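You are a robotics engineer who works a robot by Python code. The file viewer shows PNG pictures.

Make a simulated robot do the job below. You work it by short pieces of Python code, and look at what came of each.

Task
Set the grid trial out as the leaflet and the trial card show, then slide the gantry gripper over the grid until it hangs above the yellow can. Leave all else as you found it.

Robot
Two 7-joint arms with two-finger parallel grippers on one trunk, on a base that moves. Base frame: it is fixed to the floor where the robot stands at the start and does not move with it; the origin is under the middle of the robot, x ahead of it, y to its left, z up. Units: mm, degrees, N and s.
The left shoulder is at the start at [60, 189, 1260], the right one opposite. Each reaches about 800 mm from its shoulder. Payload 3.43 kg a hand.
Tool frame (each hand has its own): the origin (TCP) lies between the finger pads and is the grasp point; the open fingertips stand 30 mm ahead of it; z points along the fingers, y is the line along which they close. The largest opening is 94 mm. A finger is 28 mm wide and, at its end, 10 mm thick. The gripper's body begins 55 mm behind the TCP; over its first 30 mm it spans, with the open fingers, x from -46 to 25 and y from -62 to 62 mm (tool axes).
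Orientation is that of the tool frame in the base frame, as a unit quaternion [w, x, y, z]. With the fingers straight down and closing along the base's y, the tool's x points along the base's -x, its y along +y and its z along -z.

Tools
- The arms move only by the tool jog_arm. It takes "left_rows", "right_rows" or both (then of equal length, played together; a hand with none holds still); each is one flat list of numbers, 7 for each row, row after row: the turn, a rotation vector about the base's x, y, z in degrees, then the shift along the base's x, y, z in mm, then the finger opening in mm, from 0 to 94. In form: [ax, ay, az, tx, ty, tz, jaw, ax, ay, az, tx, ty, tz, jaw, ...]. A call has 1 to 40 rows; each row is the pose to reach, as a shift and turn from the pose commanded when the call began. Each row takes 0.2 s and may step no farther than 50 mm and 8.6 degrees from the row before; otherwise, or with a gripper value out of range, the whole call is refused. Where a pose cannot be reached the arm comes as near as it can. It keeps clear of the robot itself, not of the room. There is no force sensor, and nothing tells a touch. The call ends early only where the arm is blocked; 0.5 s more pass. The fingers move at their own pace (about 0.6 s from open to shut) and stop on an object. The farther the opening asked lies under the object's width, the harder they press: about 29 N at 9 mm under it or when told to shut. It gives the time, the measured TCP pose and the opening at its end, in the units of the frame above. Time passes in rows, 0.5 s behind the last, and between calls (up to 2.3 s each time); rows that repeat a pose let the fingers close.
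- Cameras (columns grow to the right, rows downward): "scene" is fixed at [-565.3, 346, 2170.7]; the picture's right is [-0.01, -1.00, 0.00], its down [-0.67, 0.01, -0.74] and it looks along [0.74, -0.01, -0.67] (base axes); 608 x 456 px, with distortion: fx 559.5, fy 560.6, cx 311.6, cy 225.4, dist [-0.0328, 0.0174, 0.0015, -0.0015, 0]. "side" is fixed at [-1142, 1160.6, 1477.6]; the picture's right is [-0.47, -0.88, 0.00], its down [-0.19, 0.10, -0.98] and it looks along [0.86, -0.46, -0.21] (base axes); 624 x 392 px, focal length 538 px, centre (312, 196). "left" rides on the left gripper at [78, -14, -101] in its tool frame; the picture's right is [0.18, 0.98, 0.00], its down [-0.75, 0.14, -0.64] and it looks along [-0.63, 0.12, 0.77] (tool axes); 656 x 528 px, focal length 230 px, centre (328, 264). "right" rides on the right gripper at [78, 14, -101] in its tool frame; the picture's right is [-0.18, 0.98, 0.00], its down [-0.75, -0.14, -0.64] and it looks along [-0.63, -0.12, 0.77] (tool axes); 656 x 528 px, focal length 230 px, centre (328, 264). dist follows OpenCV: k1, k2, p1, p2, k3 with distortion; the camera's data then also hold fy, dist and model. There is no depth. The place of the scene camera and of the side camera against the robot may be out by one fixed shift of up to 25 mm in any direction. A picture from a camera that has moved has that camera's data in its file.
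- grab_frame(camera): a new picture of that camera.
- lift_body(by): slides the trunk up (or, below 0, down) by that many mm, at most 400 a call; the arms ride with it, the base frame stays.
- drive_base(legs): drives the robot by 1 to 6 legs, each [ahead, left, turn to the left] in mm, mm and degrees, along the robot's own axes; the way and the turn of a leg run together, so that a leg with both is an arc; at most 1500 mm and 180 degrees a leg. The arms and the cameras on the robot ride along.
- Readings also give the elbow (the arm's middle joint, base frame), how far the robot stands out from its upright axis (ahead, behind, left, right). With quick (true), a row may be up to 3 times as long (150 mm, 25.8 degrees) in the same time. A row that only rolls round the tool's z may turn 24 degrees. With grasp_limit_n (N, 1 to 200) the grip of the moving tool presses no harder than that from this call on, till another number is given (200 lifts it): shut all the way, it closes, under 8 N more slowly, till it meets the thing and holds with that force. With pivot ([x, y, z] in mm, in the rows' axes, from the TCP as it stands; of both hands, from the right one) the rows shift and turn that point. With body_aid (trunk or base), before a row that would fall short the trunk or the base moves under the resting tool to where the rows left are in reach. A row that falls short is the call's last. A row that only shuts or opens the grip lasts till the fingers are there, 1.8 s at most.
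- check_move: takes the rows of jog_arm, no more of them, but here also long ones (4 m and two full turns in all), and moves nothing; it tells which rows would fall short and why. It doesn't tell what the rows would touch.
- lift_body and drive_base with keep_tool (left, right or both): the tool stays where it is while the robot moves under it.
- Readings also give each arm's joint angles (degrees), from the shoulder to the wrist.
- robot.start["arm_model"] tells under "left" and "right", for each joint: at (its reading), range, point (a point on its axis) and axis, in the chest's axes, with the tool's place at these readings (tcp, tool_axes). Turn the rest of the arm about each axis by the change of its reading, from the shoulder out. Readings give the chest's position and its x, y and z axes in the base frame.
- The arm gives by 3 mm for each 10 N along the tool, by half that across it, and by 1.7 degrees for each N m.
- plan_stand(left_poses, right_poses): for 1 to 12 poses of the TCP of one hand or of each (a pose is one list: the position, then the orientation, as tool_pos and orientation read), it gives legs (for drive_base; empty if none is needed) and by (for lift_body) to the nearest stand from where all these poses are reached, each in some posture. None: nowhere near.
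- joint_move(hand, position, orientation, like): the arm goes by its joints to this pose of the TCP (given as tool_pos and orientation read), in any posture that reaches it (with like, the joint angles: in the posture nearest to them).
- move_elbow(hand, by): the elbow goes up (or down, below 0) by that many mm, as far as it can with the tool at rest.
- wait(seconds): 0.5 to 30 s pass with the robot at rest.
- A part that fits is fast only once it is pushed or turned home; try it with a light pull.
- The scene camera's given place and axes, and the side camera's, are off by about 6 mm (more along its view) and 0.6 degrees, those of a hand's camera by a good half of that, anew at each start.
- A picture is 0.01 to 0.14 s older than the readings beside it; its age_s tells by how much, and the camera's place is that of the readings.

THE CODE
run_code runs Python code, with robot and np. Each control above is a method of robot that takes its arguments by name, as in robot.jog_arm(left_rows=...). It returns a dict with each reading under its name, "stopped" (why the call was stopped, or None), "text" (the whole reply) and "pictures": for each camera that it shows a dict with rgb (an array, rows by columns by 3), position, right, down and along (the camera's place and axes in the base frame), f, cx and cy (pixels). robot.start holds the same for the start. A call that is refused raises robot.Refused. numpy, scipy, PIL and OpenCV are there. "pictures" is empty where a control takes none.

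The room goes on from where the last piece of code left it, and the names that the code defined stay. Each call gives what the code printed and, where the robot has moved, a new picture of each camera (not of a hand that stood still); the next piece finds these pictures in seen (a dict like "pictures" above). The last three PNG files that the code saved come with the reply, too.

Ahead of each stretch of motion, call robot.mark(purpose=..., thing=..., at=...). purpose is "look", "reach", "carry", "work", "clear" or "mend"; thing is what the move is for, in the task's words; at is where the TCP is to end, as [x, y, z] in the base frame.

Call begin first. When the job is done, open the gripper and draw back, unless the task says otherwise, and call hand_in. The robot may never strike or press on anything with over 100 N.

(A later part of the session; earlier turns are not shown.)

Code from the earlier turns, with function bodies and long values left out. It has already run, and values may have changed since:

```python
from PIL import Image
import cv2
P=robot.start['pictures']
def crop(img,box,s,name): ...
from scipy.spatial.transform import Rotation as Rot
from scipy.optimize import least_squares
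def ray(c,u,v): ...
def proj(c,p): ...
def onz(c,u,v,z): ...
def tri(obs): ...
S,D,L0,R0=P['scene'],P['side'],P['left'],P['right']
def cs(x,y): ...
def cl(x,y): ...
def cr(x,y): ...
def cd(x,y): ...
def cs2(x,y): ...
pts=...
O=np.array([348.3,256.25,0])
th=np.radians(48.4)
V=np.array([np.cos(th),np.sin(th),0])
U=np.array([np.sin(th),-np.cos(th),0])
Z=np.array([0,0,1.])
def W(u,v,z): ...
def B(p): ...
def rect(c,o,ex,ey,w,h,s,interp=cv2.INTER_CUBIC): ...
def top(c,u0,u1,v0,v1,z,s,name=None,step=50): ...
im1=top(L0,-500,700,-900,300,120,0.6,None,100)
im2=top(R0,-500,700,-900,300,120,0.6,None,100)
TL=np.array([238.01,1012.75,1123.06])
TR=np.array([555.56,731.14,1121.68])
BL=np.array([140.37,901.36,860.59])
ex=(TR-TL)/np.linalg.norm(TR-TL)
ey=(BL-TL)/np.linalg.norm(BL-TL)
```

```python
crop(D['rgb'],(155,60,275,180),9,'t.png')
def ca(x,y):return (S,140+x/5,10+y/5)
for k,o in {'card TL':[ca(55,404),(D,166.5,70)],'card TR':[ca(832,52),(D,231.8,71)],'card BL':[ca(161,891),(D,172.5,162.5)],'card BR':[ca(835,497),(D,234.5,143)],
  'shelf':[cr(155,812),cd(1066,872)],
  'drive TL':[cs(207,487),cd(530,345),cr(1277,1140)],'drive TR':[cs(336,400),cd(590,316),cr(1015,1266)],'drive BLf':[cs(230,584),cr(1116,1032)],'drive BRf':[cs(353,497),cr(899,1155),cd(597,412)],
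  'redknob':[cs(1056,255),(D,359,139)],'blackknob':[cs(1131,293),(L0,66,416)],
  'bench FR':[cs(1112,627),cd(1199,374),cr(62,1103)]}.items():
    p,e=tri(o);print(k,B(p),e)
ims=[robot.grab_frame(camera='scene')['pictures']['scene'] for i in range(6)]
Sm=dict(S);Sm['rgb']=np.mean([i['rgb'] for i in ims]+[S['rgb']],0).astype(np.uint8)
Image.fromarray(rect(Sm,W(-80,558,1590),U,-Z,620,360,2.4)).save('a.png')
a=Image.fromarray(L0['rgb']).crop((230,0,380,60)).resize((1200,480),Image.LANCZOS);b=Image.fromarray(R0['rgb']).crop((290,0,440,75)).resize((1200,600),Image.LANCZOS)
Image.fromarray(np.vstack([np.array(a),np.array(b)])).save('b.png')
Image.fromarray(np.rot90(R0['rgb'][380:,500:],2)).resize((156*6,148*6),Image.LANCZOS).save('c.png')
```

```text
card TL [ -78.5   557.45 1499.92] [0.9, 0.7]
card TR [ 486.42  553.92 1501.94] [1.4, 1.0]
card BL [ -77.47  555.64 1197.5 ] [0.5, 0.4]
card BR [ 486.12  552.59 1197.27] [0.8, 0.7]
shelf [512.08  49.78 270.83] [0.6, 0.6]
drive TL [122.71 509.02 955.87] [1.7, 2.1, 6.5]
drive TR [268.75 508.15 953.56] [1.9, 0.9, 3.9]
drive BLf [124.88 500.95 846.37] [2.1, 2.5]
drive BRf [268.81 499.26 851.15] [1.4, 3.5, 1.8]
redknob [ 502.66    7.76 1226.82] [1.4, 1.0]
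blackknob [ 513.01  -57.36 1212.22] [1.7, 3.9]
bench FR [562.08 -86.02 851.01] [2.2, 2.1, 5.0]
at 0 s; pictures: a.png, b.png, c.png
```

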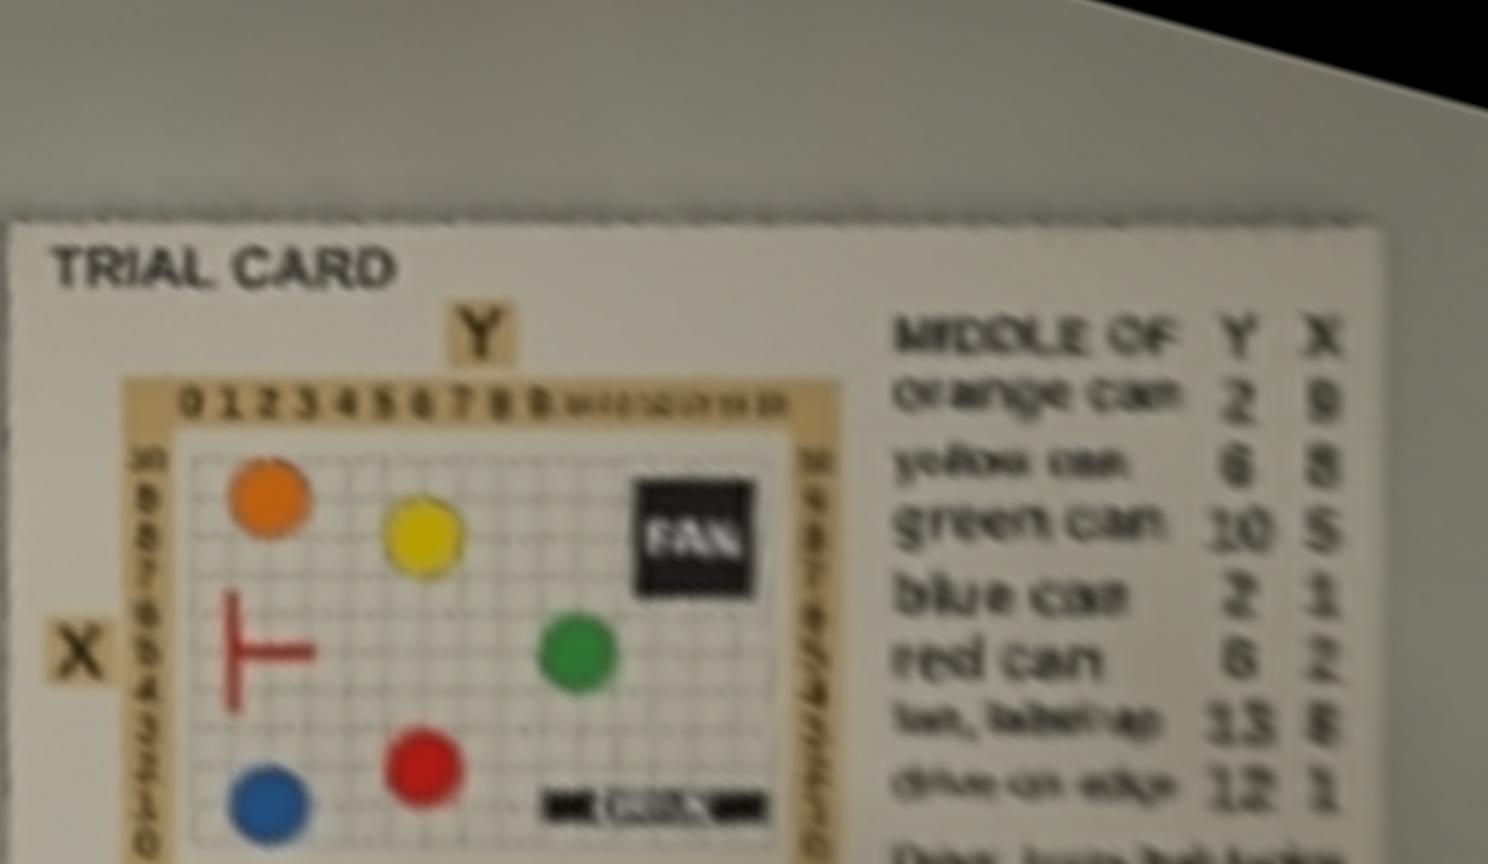

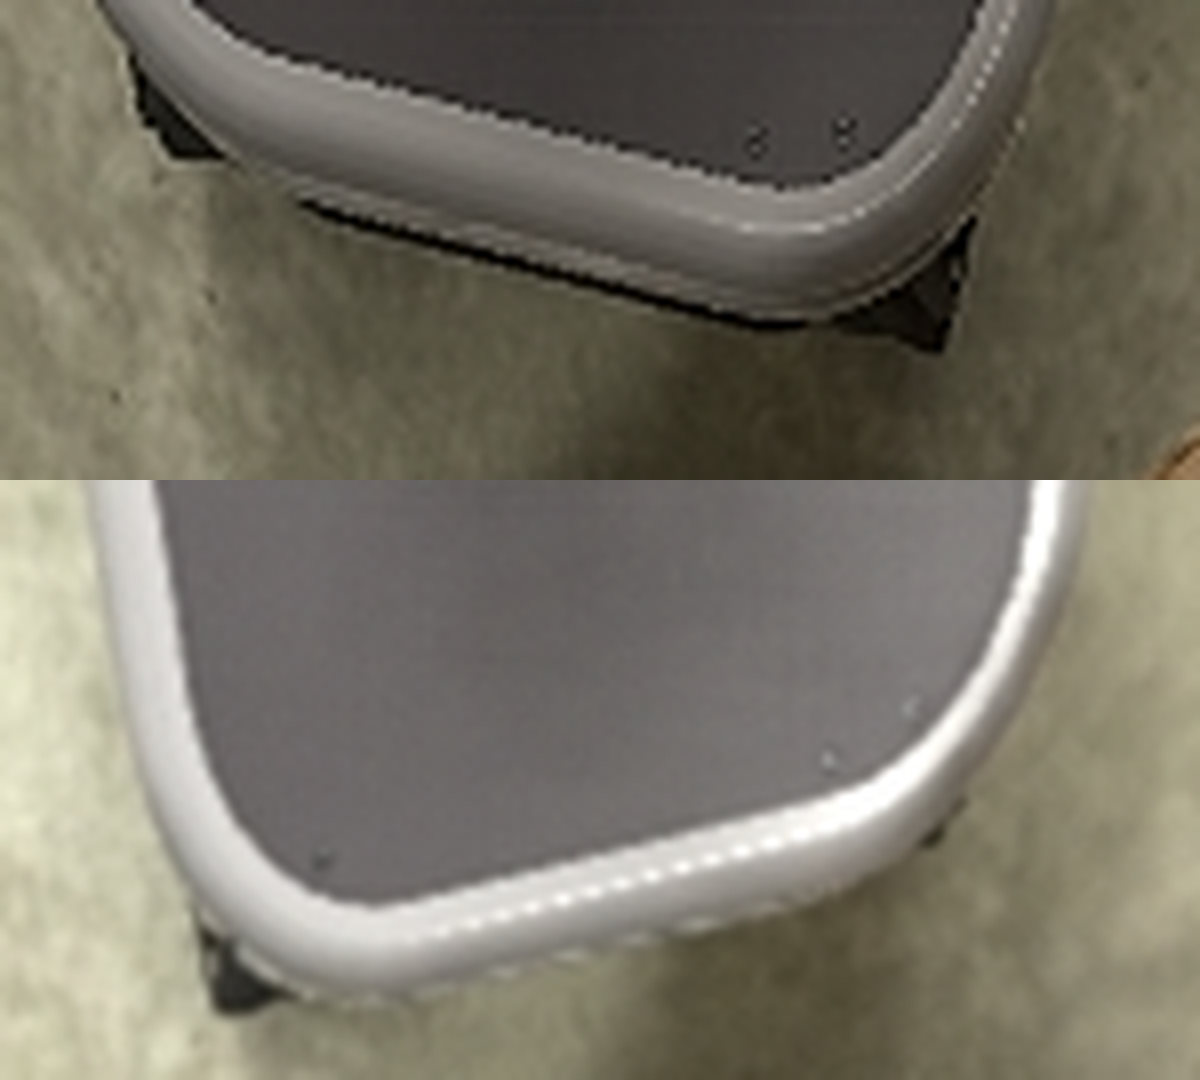

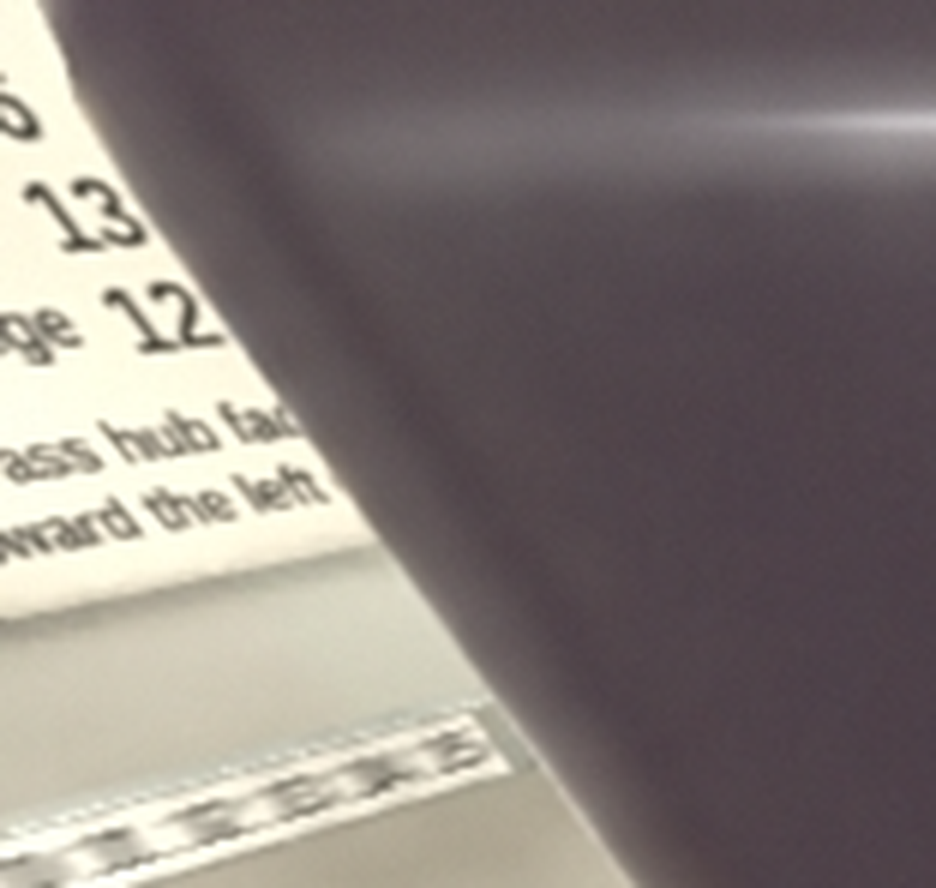

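```python
print(tri([(L0,757/8+230,142/8),(R0,829/8+290,280/8)]))
print(tri([(L0,845/8+230,132/8),(R0,910/8+290,228/8)]))
print(tri([(L0,940/8+230,350/8),(R0,938/8+290,362/8)]))
print(tri([(L0,175/8+230,155/8),(R0,222/8+290,532/8)]))
AM=robot.start['arm_model']
def fk_chest(hand,q,full=False):
    m=AM[hand];R=np.eye(3);t=np.zeros(3);ps=[]
    for i in range(7):
        a=np.array(m['axis'][i]);a=a/np.linalg.norm(a);p=np.array(m['point'][i])
        ps.append(R@p+t)
        Ri=Rot.from_rotvec(a*np.radians(q[i]-m['at'][i])).as_matrix()
        t=t+R@(p-Ri@p);R=R@Ri
    pos=R@np.array(m['tcp'])+t;Rt=R@np.array(m['tool_axes']).T
    return (pos,Rt,np.array(ps)) if full else (pos,Rt)
for h in ['left','right']:
    print(h,fk_chest(h,[0]*7,True))
Image.fromarray(rect(Sm,W(-80,555,1505),U,-Z,570,315,2.5)).save('a.png')
crop(D['rgb'],(330,0,624,392),3,'b.png')
```

```text
(array([181.71,  91.35, 241.78]), [1.2, 1.2])
(array([172.2 , 125.26, 240.36]), [1.3, 1.3])
(array([212.6 , 185.92,  55.44]), [0.8, 0.8])
(array([ 211.22, -187.64,   33.68]), [1.5, 1.3])
left (array([ 58.28, 189.05, 793.44]), array([[ 1.,  0., -0.],
       [-0.,  1.,  0.],
       [ 0., -0.,  1.]]), array([[ 59.1 , 188.9 , -99.6 ],
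       [ 59.  , 188.9 ,   0.4 ],
       [ 58.85, 188.88, 159.23],
       [ 93.41, 188.97, 317.96],
       [ 58.69, 188.97, 404.48],
       [ 58.48, 189.  , 588.44],
       [ 58.38, 189.02, 658.44]]))
right (array([  58.38, -188.6 ,  793.46]), array([[ 1.,  0., -0.],
       [-0.,  1.,  0.],
       [ 0., -0.,  1.]]), array([[  59.1 , -188.8 ,  -99.5 ],
       [  59.01, -188.7 ,    0.5 ],
       [  58.94, -188.73,  159.26],
       [  93.44, -188.72,  318.  ],
       [  58.72, -188.72,  404.54],
       [  58.49, -188.67,  588.46],
       [  58.48, -188.65,  658.46]]))
at 0 s; pictures: a.png, b.png
```

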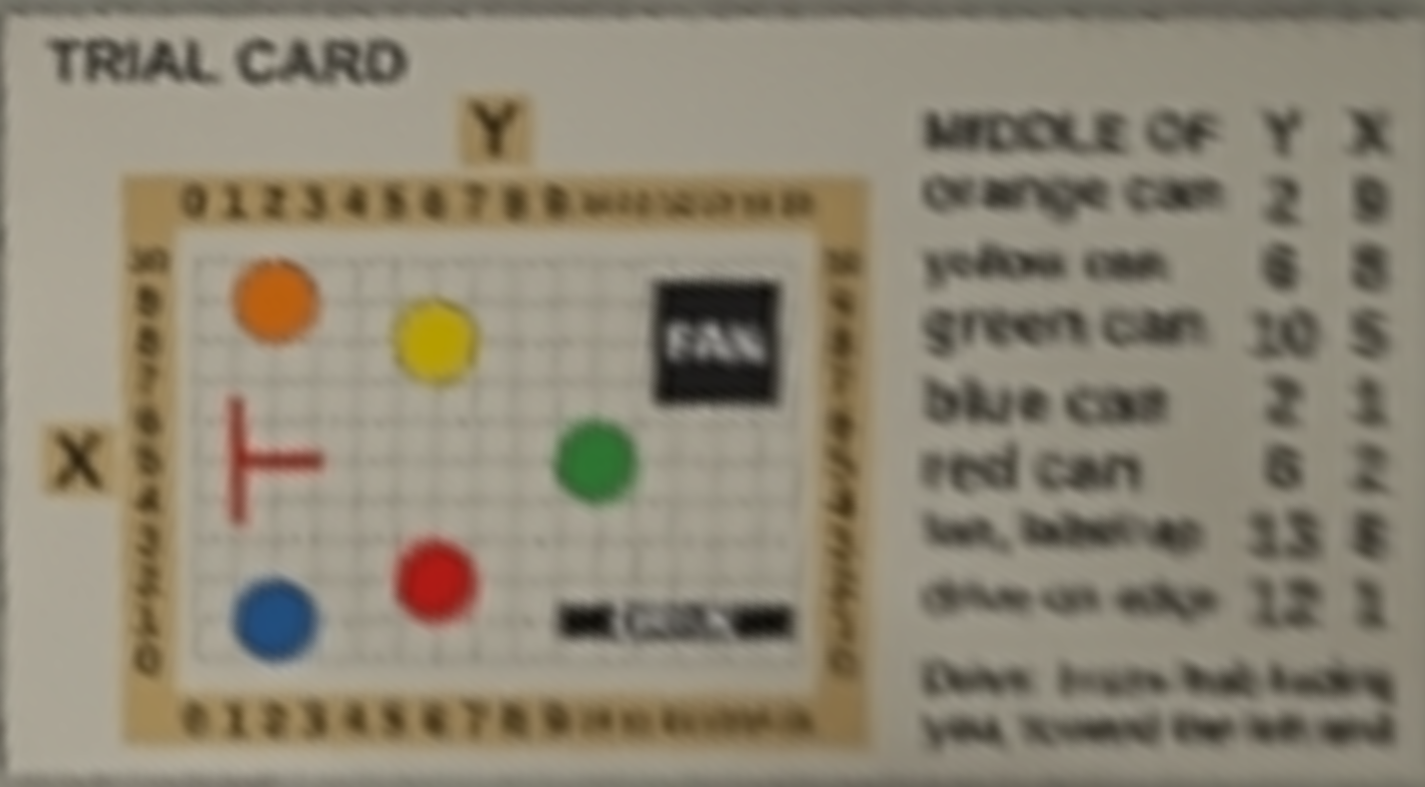

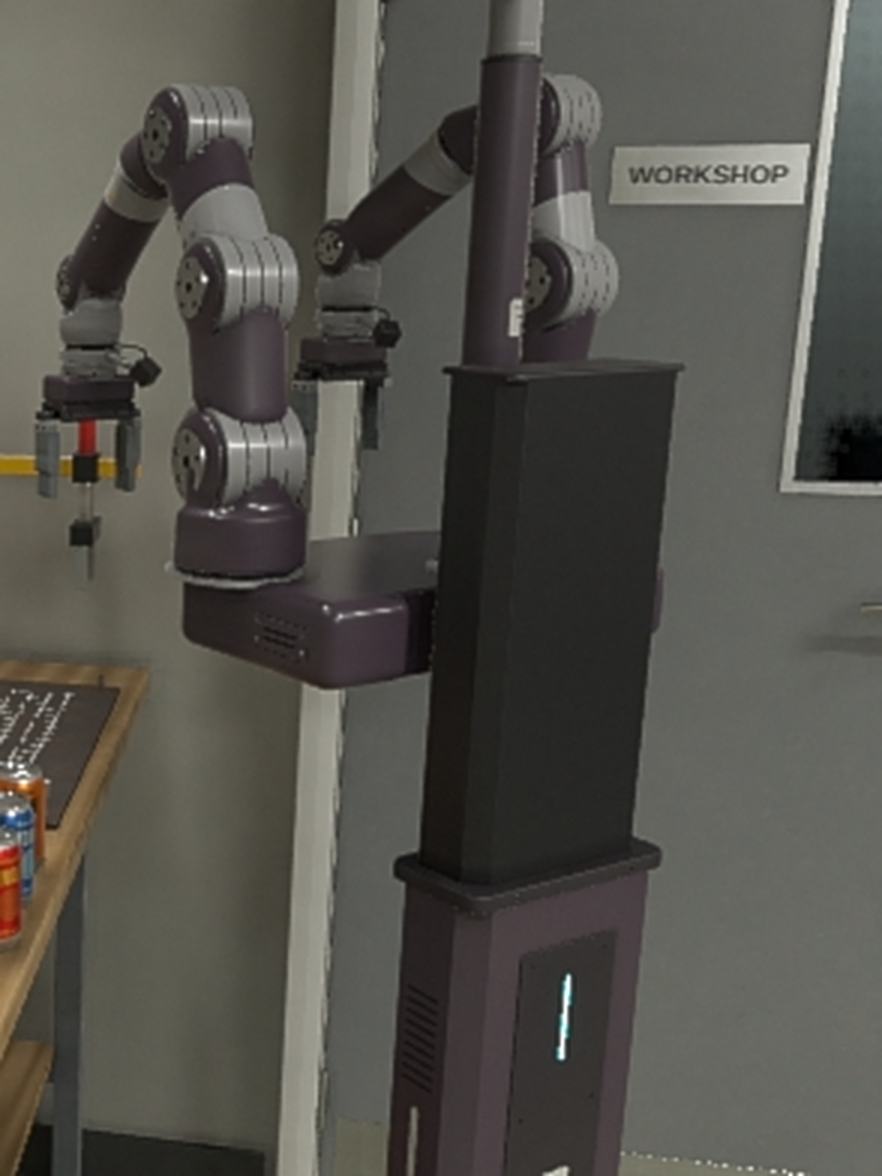

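```python
last=robot.start
def qR(q):return Rot.from_quat([q[1],q[2],q[3],q[0]]).as_matrix()
def Rq(R):
    x,y,z,w=Rot.from_matrix(R).as_quat();return [float(w),float(x),float(y),float(z)]
def leg_to(u,v,head=None):
    x,y,h=last['robot x, y, heading'];head=np.degrees(th) if head is None else head
    d=W(u,v,0)[:2]-[x,y];t=np.radians(head-h);a=np.radians(h)+t/2
    k=1 if abs(t)<1e-6 else (t/2)/np.sin(t/2)
    return [float(k*(d[0]*np.cos(a)+d[1]*np.sin(a))),float(k*(-d[0]*np.sin(a)+d[1]*np.cos(a))),float(np.degrees(t))]
def Bm():return np.array([U,V,Z])
def status(r):
    global last
    last=r
    x,y,h=r['robot x, y, heading']
    print('stopped',r['stopped'],'t',r['clock'],'robot',B([x,y,0])[:2],h,'chest z',r['chest position'][2])
    for hd in ['left','right']:
        R=Bm()@qR(r[hd+'_orientation'])
        print(hd,B(r[hd+'_tool_pos']),'psi %.2f'%np.degrees(np.arctan2(-R[1,0],-R[0,0])),'z',np.round(R[:,2]*100,1),'w',r[hd+'_width'],r[hd+'_joint angles'])
robot.mark(purpose='reach',thing='long slat',at=[float(a) for a in W(-355,150,895)])
leg=leg_to(60,-320);print(leg)
r=robot.drive_base(legs=[leg]);status(r);print(r['text'])
```

```text
[159.81624598795185, -97.93859389559705, 48.699999999999996]
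stopped None t 2.8 robot [  57.74 -321.23] 48.7 chest z 1258.9
left [ -83.54   66.98 1207.1 ] psi 90.27 z [   0.    0. -100.] w 94.0 [-8.4, 5.9, 13.0, 110.3, 0.0, 50.8, 8.4]
right [ 217.55   -7.51 1245.9 ] psi 90.27 z [   0.    0. -100.] w 94.1 [-6.6, -7.2, 5.6, 126.5, 0.0, 55.1, 6.6]
clock: 2.8
left_tool_pos: [330.3, 361.8, 1207.1]
left_orientation: [0.0, -0.412, 0.911, 0.0]
left_width: 94.0
left_joint angles: [-8.4, 5.9, 13.0, 110.3, 0.0, 50.8, 8.4]
left_elbow: [153.3, 211.5, 1557.1]
right_tool_pos: [506.0, 106.2, 1245.9]
right_orientation: [0.0, -0.412, 0.911, 0.0]
right_width: 94.1
right_joint angles: [-6.6, -7.2, 5.6, 126.5, 0.0, 55.1, 6.6]
right_elbow: [371.1, -89.5, 1577.7]
trunk travel left (down, up): [-832.0, 158.0]
robot x, y, heading: [178.2, -22.3, 48.7]
stands out: [434.0, 265.0, 263.0, 262.0]
chest position: [180.1, -23.4, 1258.9]
chest axes: [[0.6597, 0.7515, 0.0], [-0.7515, 0.6597, 0.0001], [0.0001, -0.0001, 1.0]]
at 3 s; pictures: scene, right, left, side
```

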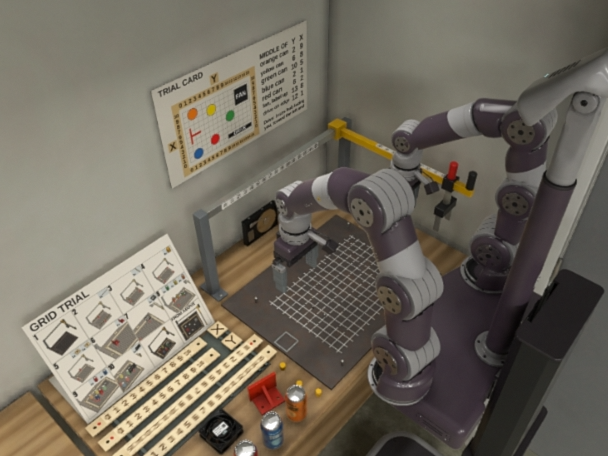

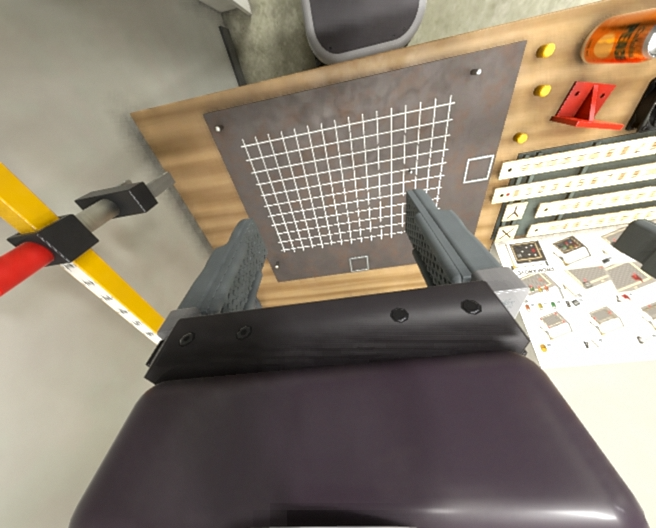

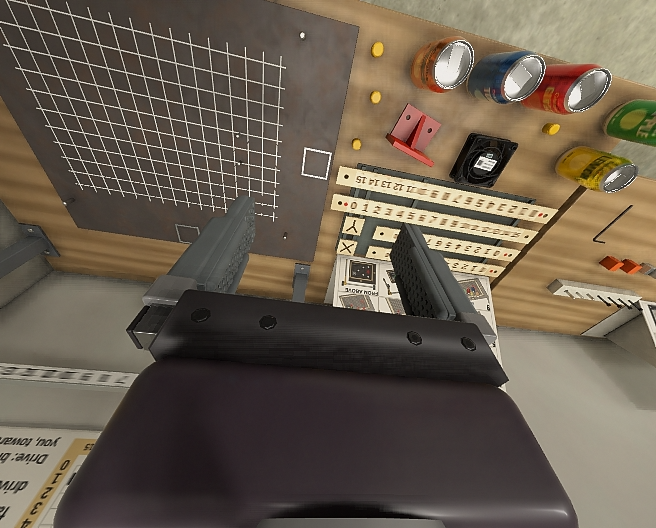

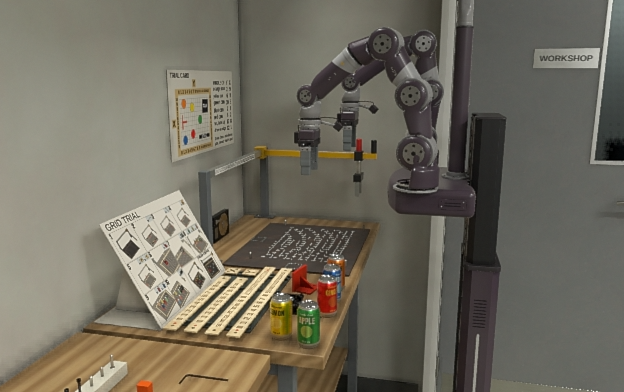

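```python
from scipy.ndimage import map_coordinates, gaussian_filter1d
PITCH=26.0; ZM=856.0
def cam_apply(c,x):
    c2=dict(c);R=Rot.from_rotvec(np.radians(x[3:6])).as_matrix()
    A=np.array([c['right'],c['down'],c['along']],float).T
    uu,_,vv=np.linalg.svd(A);A=R@(uu@vv)
    c2['right'],c2['down'],c2['along']=A.T;c2['position']=np.array(c['position'])+x[:3];return c2
def gray(c):return c['rgb'].astype(float).mean(2)
def samp(g,uv):return map_coordinates(g,[uv[:,1]-.5,uv[:,0]-.5],order=1,mode='constant',cval=np.nan)
def Wv(a):
    a=np.atleast_2d(a);return O+a@Bm()
def grid_obs(c,rng,thr=25):
    g=c['rgb'].astype(float).min(2);obs=[]
    ts=np.arange(-rng-3,rng+3.01,0.2)
    L=[]
    for i in range(16):
        for j in range(10):
            for f in (.3,.5,.7):L.append((0,i*PITCH,(j+f)*PITCH))
    for j in range(11):
        for i in range(15):
            for f in (.3,.5,.7):L.append((1,j*PITCH,(i+f)*PITCH))
    for ax,a,b in L:
        p=np.zeros((len(ts),3));p[:,ax]=a+ts;p[:,1-ax]=b;p[:,2]=ZM
        pw=Wv(p)
        if ((pw[0]-c['position'])@c['along'])<20:continue
        uv=proj(c,pw);s=samp(g,uv)
        if np.isnan(s).any():continue
        k=np.argmax(gaussian_filter1d(s,3));base=np.percentile(s,25)
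        if abs(ts[k])>rng or s[k]-base<thr:continue
        if max(s[0],s[-1])-base>0.45*(s[k]-base):continue
        w=np.clip(s-base-0.25*(s[k]-base),0,None)*(abs(ts-ts[k])<3.5);t=(w@ts)/w.sum()
        if np.sqrt((w@(ts-t)**2)/w.sum())>1.5:continue
        q=np.zeros(3);q[ax]=a+t;q[1-ax]=b;q[2]=ZM
        obs.append((ax,a,*proj(c,Wv(q))[0]))
    return np.array(obs)
def rays(c,uv):
    fx=c['f'];fy=c.get('fy',fx)
    if c.get('dist') is not None:
        K=np.array([[fx,0,c['cx']],[0,fy,c['cy']],[0,0,1.]]);xy=cv2.undistortPoints(np.ascontiguousarray(uv,float).reshape(-1,1,2),K,np.array(c['dist'],float))[:,0]
    else: xy=(uv-[c['cx'],c['cy']])/fx
    return xy[:,:1]*c['right']+xy[:,1:]*c['down']+c['along']
def toplane(c,uv,z):
    d=rays(c,np.atleast_2d(np.array(uv,float)));p=c['position']+d*((z-c['position'][2])/d[:,2])[:,None]
    return (p-O)@Bm().T
def grid_res(c,obs):
    p=toplane(c,obs[:,2:4],ZM);return p[np.arange(len(obs)),obs[:,0].astype(int)]-obs[:,1]
def grid_fit(c,rngs=(9,4,2.5),verbose=True,prior=(0.02,0.1)):
    x=np.zeros(6)
    for rg in rngs:
        obs=grid_obs(cam_apply(c,x),rg)
        if len(obs)<12: print('few',len(obs));return c,x,obs
        x=least_squares(lambda x:np.r_[grid_res(cam_apply(c,x),obs),prior[0]*x[:3],prior[1]*x[3:]],x,loss='cauchy',f_scale=0.3 if rg<5 else 1.5).x
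    c2=cam_apply(c,x);e=grid_res(c2,obs)
    if verbose:print('n',len(obs),'mad %.2f'%np.median(abs(e)),'dB',Bm()@x[:3],'rotB',Bm()@x[3:])
    return c2,x,obs
views=[]
def addview(hand,r,c):
    views.append(dict(hand=hand,c=c,pos=np.array(r[hand+'_tool_pos']),R=qR(r[hand+'_orientation']),r={k:v for k,v in r.items() if k!='pictures'}));return views[-1]
addview('left',robot.start,L0);addview('right',robot.start,R0);addview('left',last,seen['left']);addview('right',last,seen['right'])
for vw in views:
    vw['cf'],vw['x'],vw['obs']=grid_fit(vw['c'])
Sf,x,obs=grid_fit(Sm)
top(views[2]['cf'],-650,450,-110,400,ZM+14,1.35,'a.png')
top(views[3]['cf'],-350,600,-110,400,ZM,1.5,'b.png')
```

```text
n 906 mad 0.15 dB [-1.75 -2.97 11.06] rotB [ 0.24 -0.01 -0.1 ]
n 645 mad 0.07 dB [ 5.52 -7.09  9.18] rotB [ 0.26 -0.06  0.02]
n 935 mad 0.14 dB [-2.79 -0.6  12.65] rotB [ 0.27  0.07 -0.03]
n 892 mad 0.20 dB [ 5.56  2.48 10.28] rotB [0.2  0.13 0.03]
n 430 mad 0.17 dB [ -4.29 -17.7   12.9 ] rotB [-0.01  0.04  0.32]
at 3 s; pictures: a.png, b.png
```

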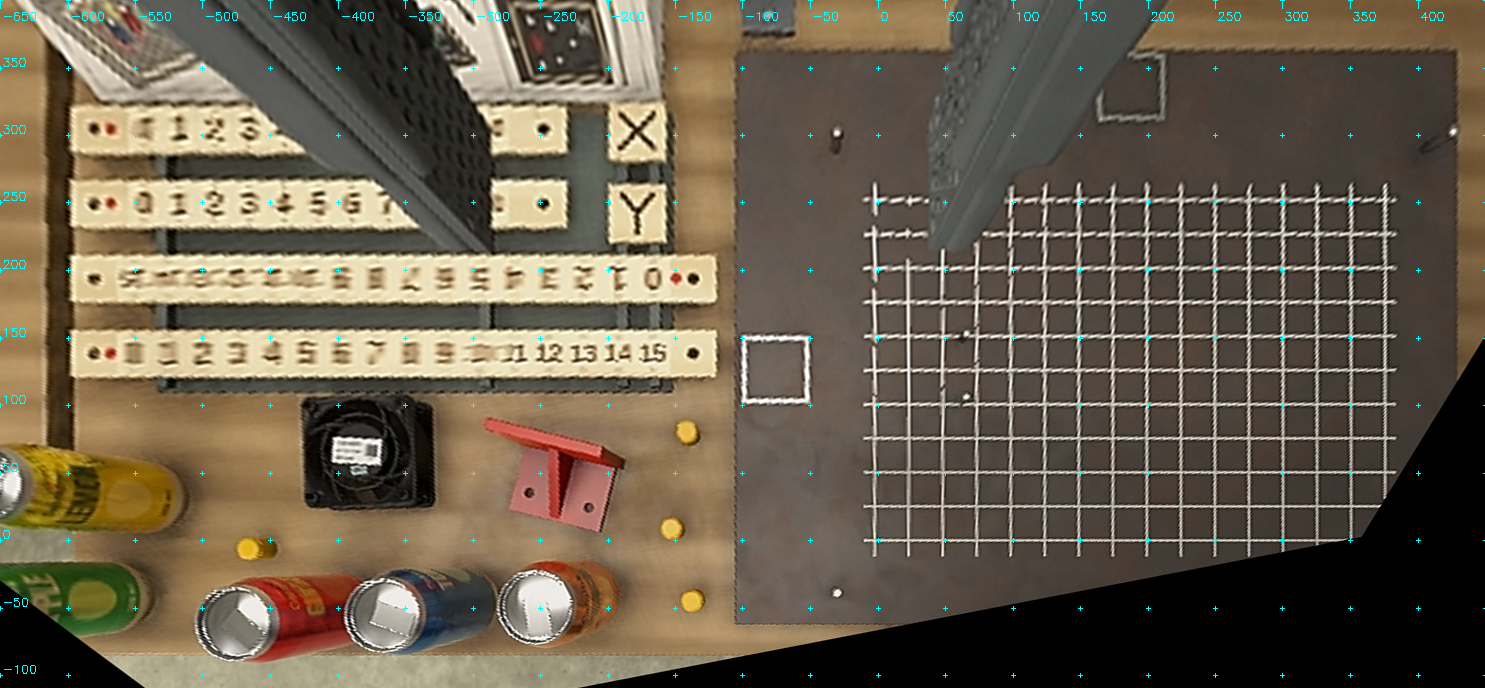

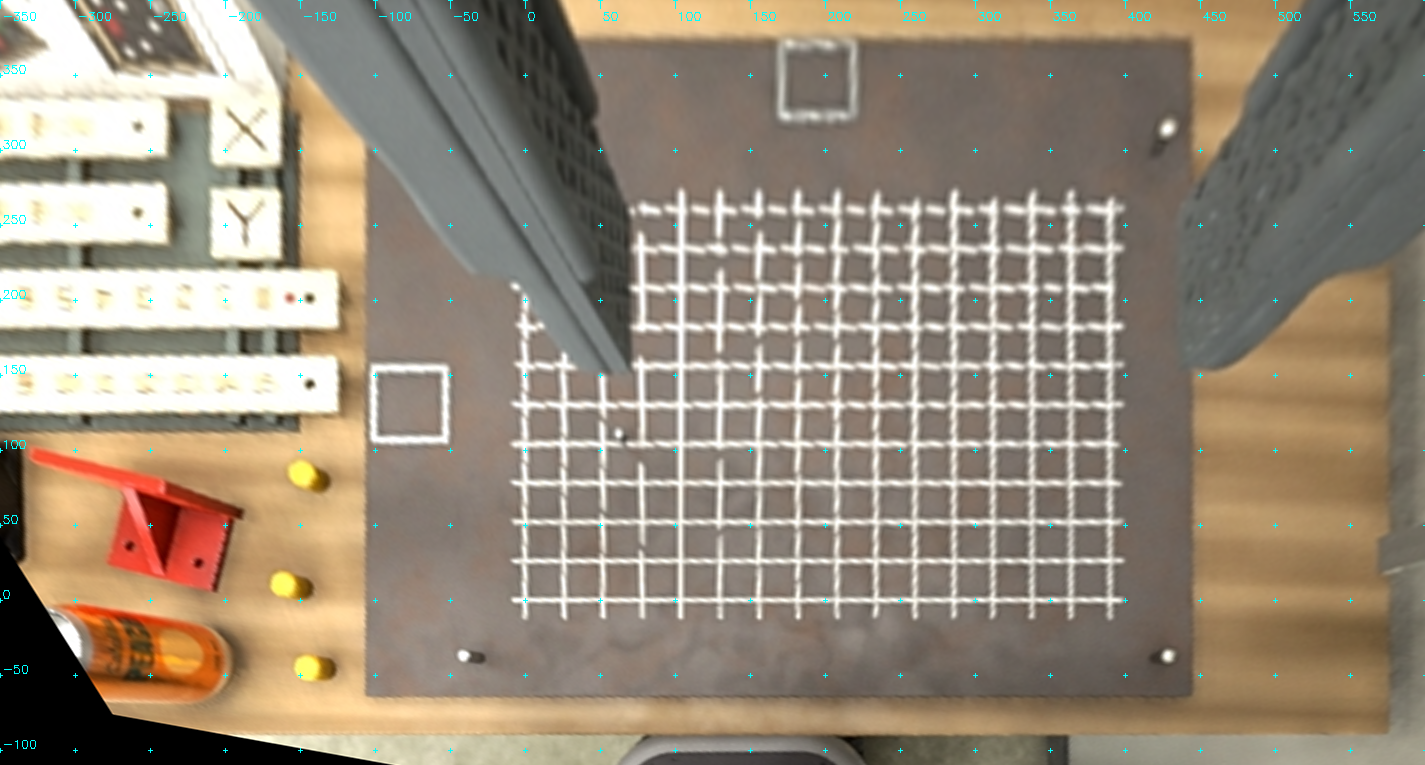

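```python
PITCH=25.4
def nominal_mount(hand):
    vw=[v for v in views if v['hand']==hand][0];c=vw['c'];R=vw['R']
    A=np.array([c['right'],c['down'],c['along']]).T
    return R.T@(c['position']-vw['pos']),R.T@A
for v in views:
    c=v['c'];print(v['hand'],v['R'].T@(c['position']-v['pos']),np.round((v['R'].T@np.array([c['right'],c['down'],c['along']]).T).T.ravel()*100,2))
for vw in views:
    vw['obs'][:,1]*=25.4/26
HE={'left':np.zeros(6),'right':np.zeros(6)}
def cam_he(vw,he=None):
    he=HE[vw['hand']] if he is None else he;R=vw['R']
    return cam_apply(vw['c'],np.r_[R@he[:3],R@he[3:]])
def setframe(ox,oy,t,z):
    global O,th,U,V,ZM
    O=np.array([ox,oy,0]);th=np.radians(t);V=np.array([np.cos(th),np.sin(th),0]);U=np.array([np.sin(th),-np.cos(th),0]);ZM=z
for vw in views:
    x=least_squares(lambda x:grid_res(cam_apply(vw['c'],x),vw['obs']),np.zeros(6),loss='cauchy',f_scale=.3).x
    vw['cf'],x2,vw['obs']=grid_fit(cam_apply(vw['c'],x),rngs=(2.5,2.5),prior=(0.001,0.001))
    print(Bm()@(x+x2)[:3],Bm()@(x+x2)[3:])
def campose(c):
    A=np.array([c['right'],c['down'],c['along']],float).T;uu,_,vv=np.linalg.svd(A);return np.array(c['position']),uu@vv
def store_b(vw):
    p,A=campose(vw['cf']);vw['pb']=B(p)-[0,0,ZM];vw['Ab']=Bm()@A
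for vw in views:store_b(vw)
def cam_from_b(vw):
    c=dict(vw['c']);c['position']=W(*(vw['pb']+[0,0,ZM]));c['right'],c['down'],c['along']=(Bm().T@vw['Ab']).T;return c
def solve_all(vs,verbose=True):
    def res(x):
        setframe(*x[:4]);out=[]
        for vw in vs:
            he=x[4:10] if vw['hand']=='left' else x[10:16]
            p,A=campose(cam_he(vw,he));w=vw.get('w',1)
            out+=list(w*(B(p)-[0,0,ZM]-vw['pb'])/0.6)+list(w*np.degrees(Rot.from_matrix(Bm()@A@vw['Ab'].T).as_rotvec())/0.1)
        return np.r_[out,x[4:16]/np.array([3,3,3,.35,.35,.35]*2)]
    x=least_squares(res,np.r_[O[:2],np.degrees(th),ZM,HE['left'],HE['right']],loss='soft_l1').x
    e=res(x)[:-12].reshape(-1,6)*[.6,.6,.6,.1,.1,.1]
    HE['left']=x[4:10];HE['right']=x[10:16]
    for vw in vs:vw['cf']=cam_from_b(vw)
    if verbose:print(x[:4],HE);print(e)
solve_all(views)
Sf,x,obs=grid_fit(cam_apply(Sm,np.zeros(6)),rngs=(11,6,3,3))
top(views[2]['cf'],-620,-100,-100,360,ZM+12,2.8,'a.png')
top(views[0]['cf'],-330,100,-100,360,ZM+12,2.8,'b.png')
```

```text
left [  77.8  -14.1 -100.4] [ 18.56  98.26   0.08 -75.36  14.28 -64.17 -63.06  11.84  76.71]
right [  77.4    15.3  -102.15] [-18.4   98.29   0.04 -75.33 -14.07 -64.24 -63.14 -11.86  76.63]
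left [ 76.11 -14.6  -98.8 ] [ 18.53  98.27  -0.04 -75.48  14.21 -64.04 -62.93  11.89  76.81]
right [  78.72   14.4  -100.7 ] [-18.29  98.32  -0.01 -75.47 -14.04 -64.08 -63.   -11.71  76.77]
n 906 mad 0.15 dB [0. 0. 0.] rotB [-0.  0.  0.]
[-3.06 -0.09  0.39] [ 0.24 -0.01 -0.1 ]
n 651 mad 0.07 dB [-0.01  0.01  0.01] rotB [-0. -0. -0.]
[ 1.23  1.77 -2.35] [ 0.26 -0.06  0.02]
n 935 mad 0.13 dB [ 0. -0.  0.] rotB [0. 0. 0.]
[-1.14 -0.38  1.98] [ 0.27  0.07 -0.03]
n 893 mad 0.19 dB [ 0.01 -0.03 -0.01] rotB [0. 0. 0.]
[ 0.75  4.38 -1.29] [0.2  0.13 0.03]
[348.15 253.53  48.41 856.34] {'left': array([ 2.47, -0.64, -1.41, -0.12, -0.21,  0.06]), 'right': array([-2.09, -2.31,  1.42, -0.14, -0.2 , -0.03])}
[[-0.07  0.1   0.68 -0.01 -0.07  0.03]
 [ 0.13  0.    0.59 -0.02  0.    0.  ]
 [ 0.1   0.06 -0.91 -0.06  0.04 -0.03]
 [-0.16 -0.17 -0.47  0.    0.   -0.  ]]
n 213 mad 0.17 dB [ 14.65 -82.85 -18.06] rotB [-0.02  0.02  0.32]
at 3 s; pictures: a.png, b.png
```

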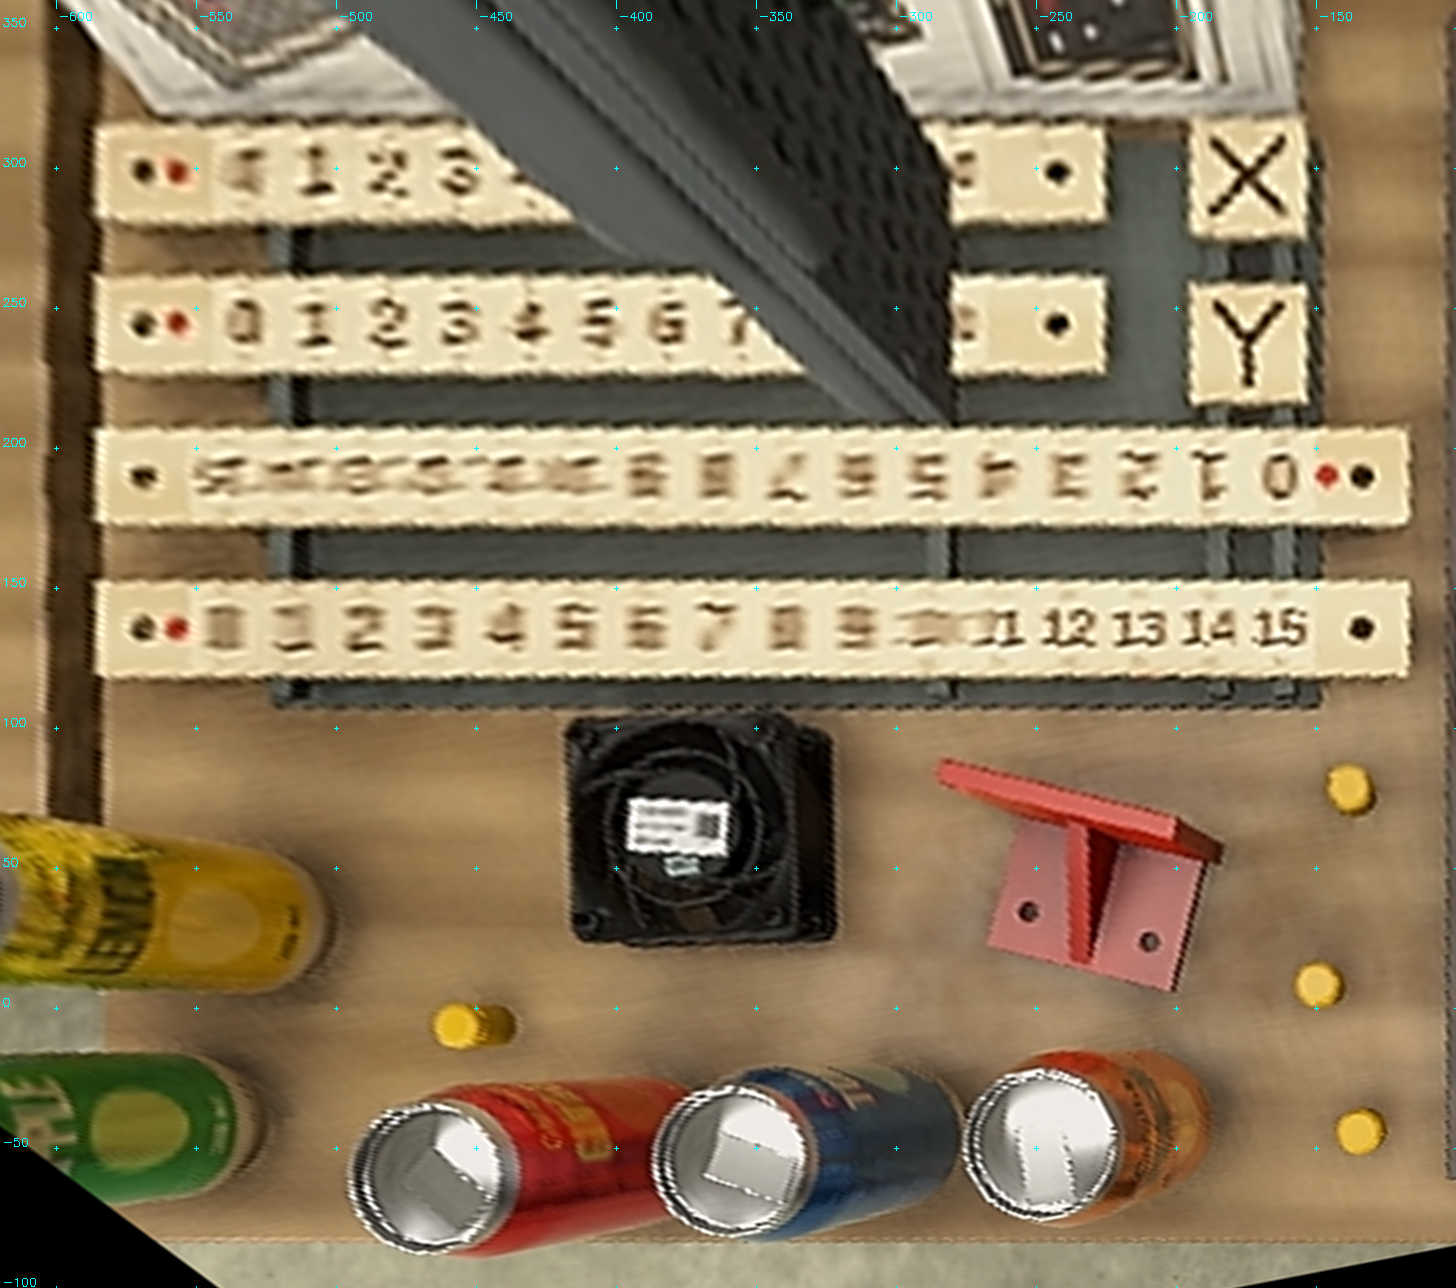

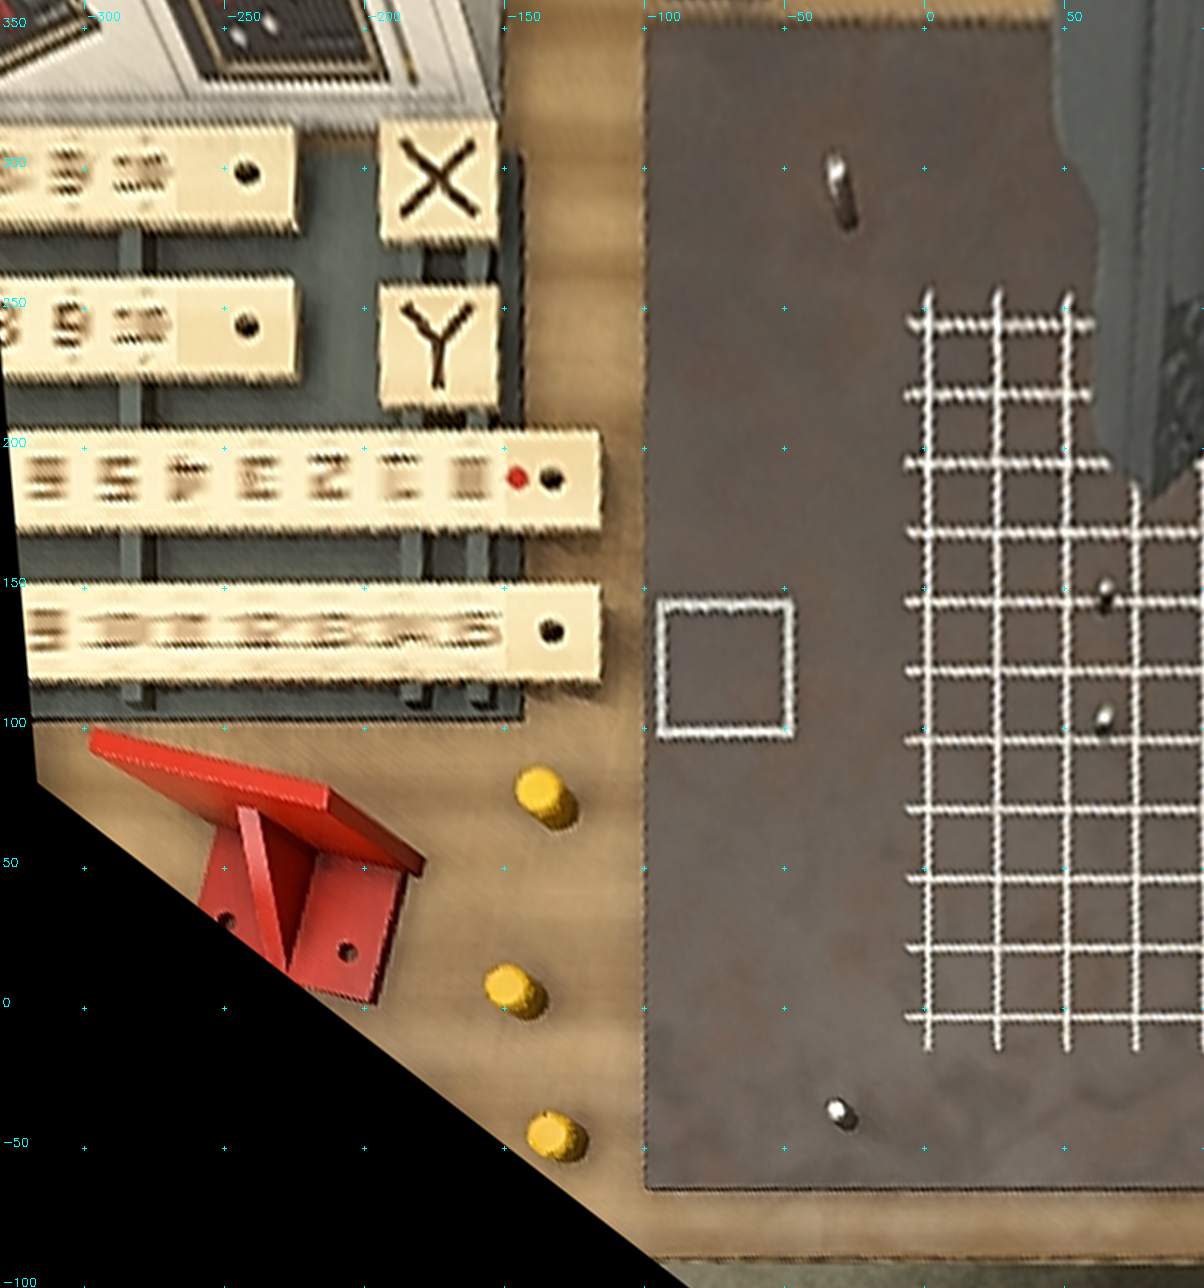

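```python
Sf,x,obs=grid_fit(cam_apply(Sm,np.r_[Bm().T@[15,0,-18],0,0,0.3]),rngs=(6,3,3))
if len(obs)<380:
    best=None
    for du in range(-12,13,6):
        for dv in range(-12,13,6):
            c2,x,o=grid_fit(cam_apply(Sm,np.r_[Bm().T@[du,dv,0],0,0,0]),rngs=(6,3),verbose=False)
            if best is None or len(o)>best[0]:best=(len(o),c2,x)
    Sf=best[1];print(best[0],Bm()@(Sf['position']-S['position']))
MOUNT={'left':(np.array([78,-14,-101.]),),'right':(np.array([78,14,-101.]),)}
def toolcam(hand,rgb):
    vs=[v for v in views if v['hand']==hand]
    A=np.mean([v['R'].T@campose(v['c'])[1] for v in vs],0)
    c=dict(vs[0]['c']);c['rgb']=rgb;c['position']=MOUNT[hand][0].copy();c['right'],c['down'],c['along']=A.T
    return cam_apply(c,HE[hand])
def fingerview(hand,rgb,xp=14,s=6):
    c=toolcam(hand,rgb)
    im=rect(c,np.array([xp,-90,-70.]),np.array([0,1.,0]),np.array([0,0,1.]),180,115,s).copy()
    for y in range(-90,91,10):
        for z in range(-70,46,10):
            cv2.drawMarker(im,(int((y+90)*s),int((z+70)*s)),(0,255,255),cv2.MARKER_CROSS,5,1)
            if y==0:cv2.putText(im,str(z),(int((y+90)*s)+4,int((z+70)*s)),0,.4,(0,255,255))
        cv2.putText(im,str(y),(int((y+90)*s),12),0,.4,(0,255,255))
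    return im
Image.fromarray(np.vstack([fingerview('left',views[2]['c']['rgb']),fingerview('right',views[3]['c']['rgb'])])).save('a.png')
def patches(cams,pts,half=20,s=6,name='p.png',mark=True):
    rows=[]
    for p in pts:
        row=[]
        for c in cams:
            im=rect(c,W(p[0]-half,p[1]+half,ZM+p[2]),U,-V,2*half,2*half,s).copy()
            n=im.shape[0]
            if mark:
                for k in range(-int(half//5),int(half//5)+1):
                    t=int(round(n/2+k*5*s));l=10 if k else 22
                    cv2.line(im,(t,0),(t,l),(0,255,255));cv2.line(im,(0,t),(l,t),(0,255,255));cv2.line(im,(t,n-1),(t,n-1-l),(0,255,255));cv2.line(im,(n-1,t),(n-1-l,t),(0,255,255))
                cv2.circle(im,(n//2,n//2),1,(255,0,255),-1)
            row.append(np.pad(im,((1,1),(1,1),(0,0))))
        rows.append(np.hstack(row))
    Image.fromarray(np.vstack(rows)).save(name)
cams=[v['cf'] for v in views]+[Sf]
patches(cams,[(-28,-37,20),(409,-37,20),(-28,291,20),(409,291,20),(-134,137,9.5)],name='b.png')
crop(seen['side']['rgb'],(270,80,400,210),8,'c.png')
```

```text
n 125 mad 0.17 dB [-13.24   3.68  -6.52] rotB [-0.82 -0.51 -0.51]
few 1
few 0
few 7
few 11
few 8
few 5
few 5
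few 3
few 5
few 2
few 3
281 [ 14.82  -6.36 -17.18]
at 3 s; pictures: a.png, b.png, c.png
```

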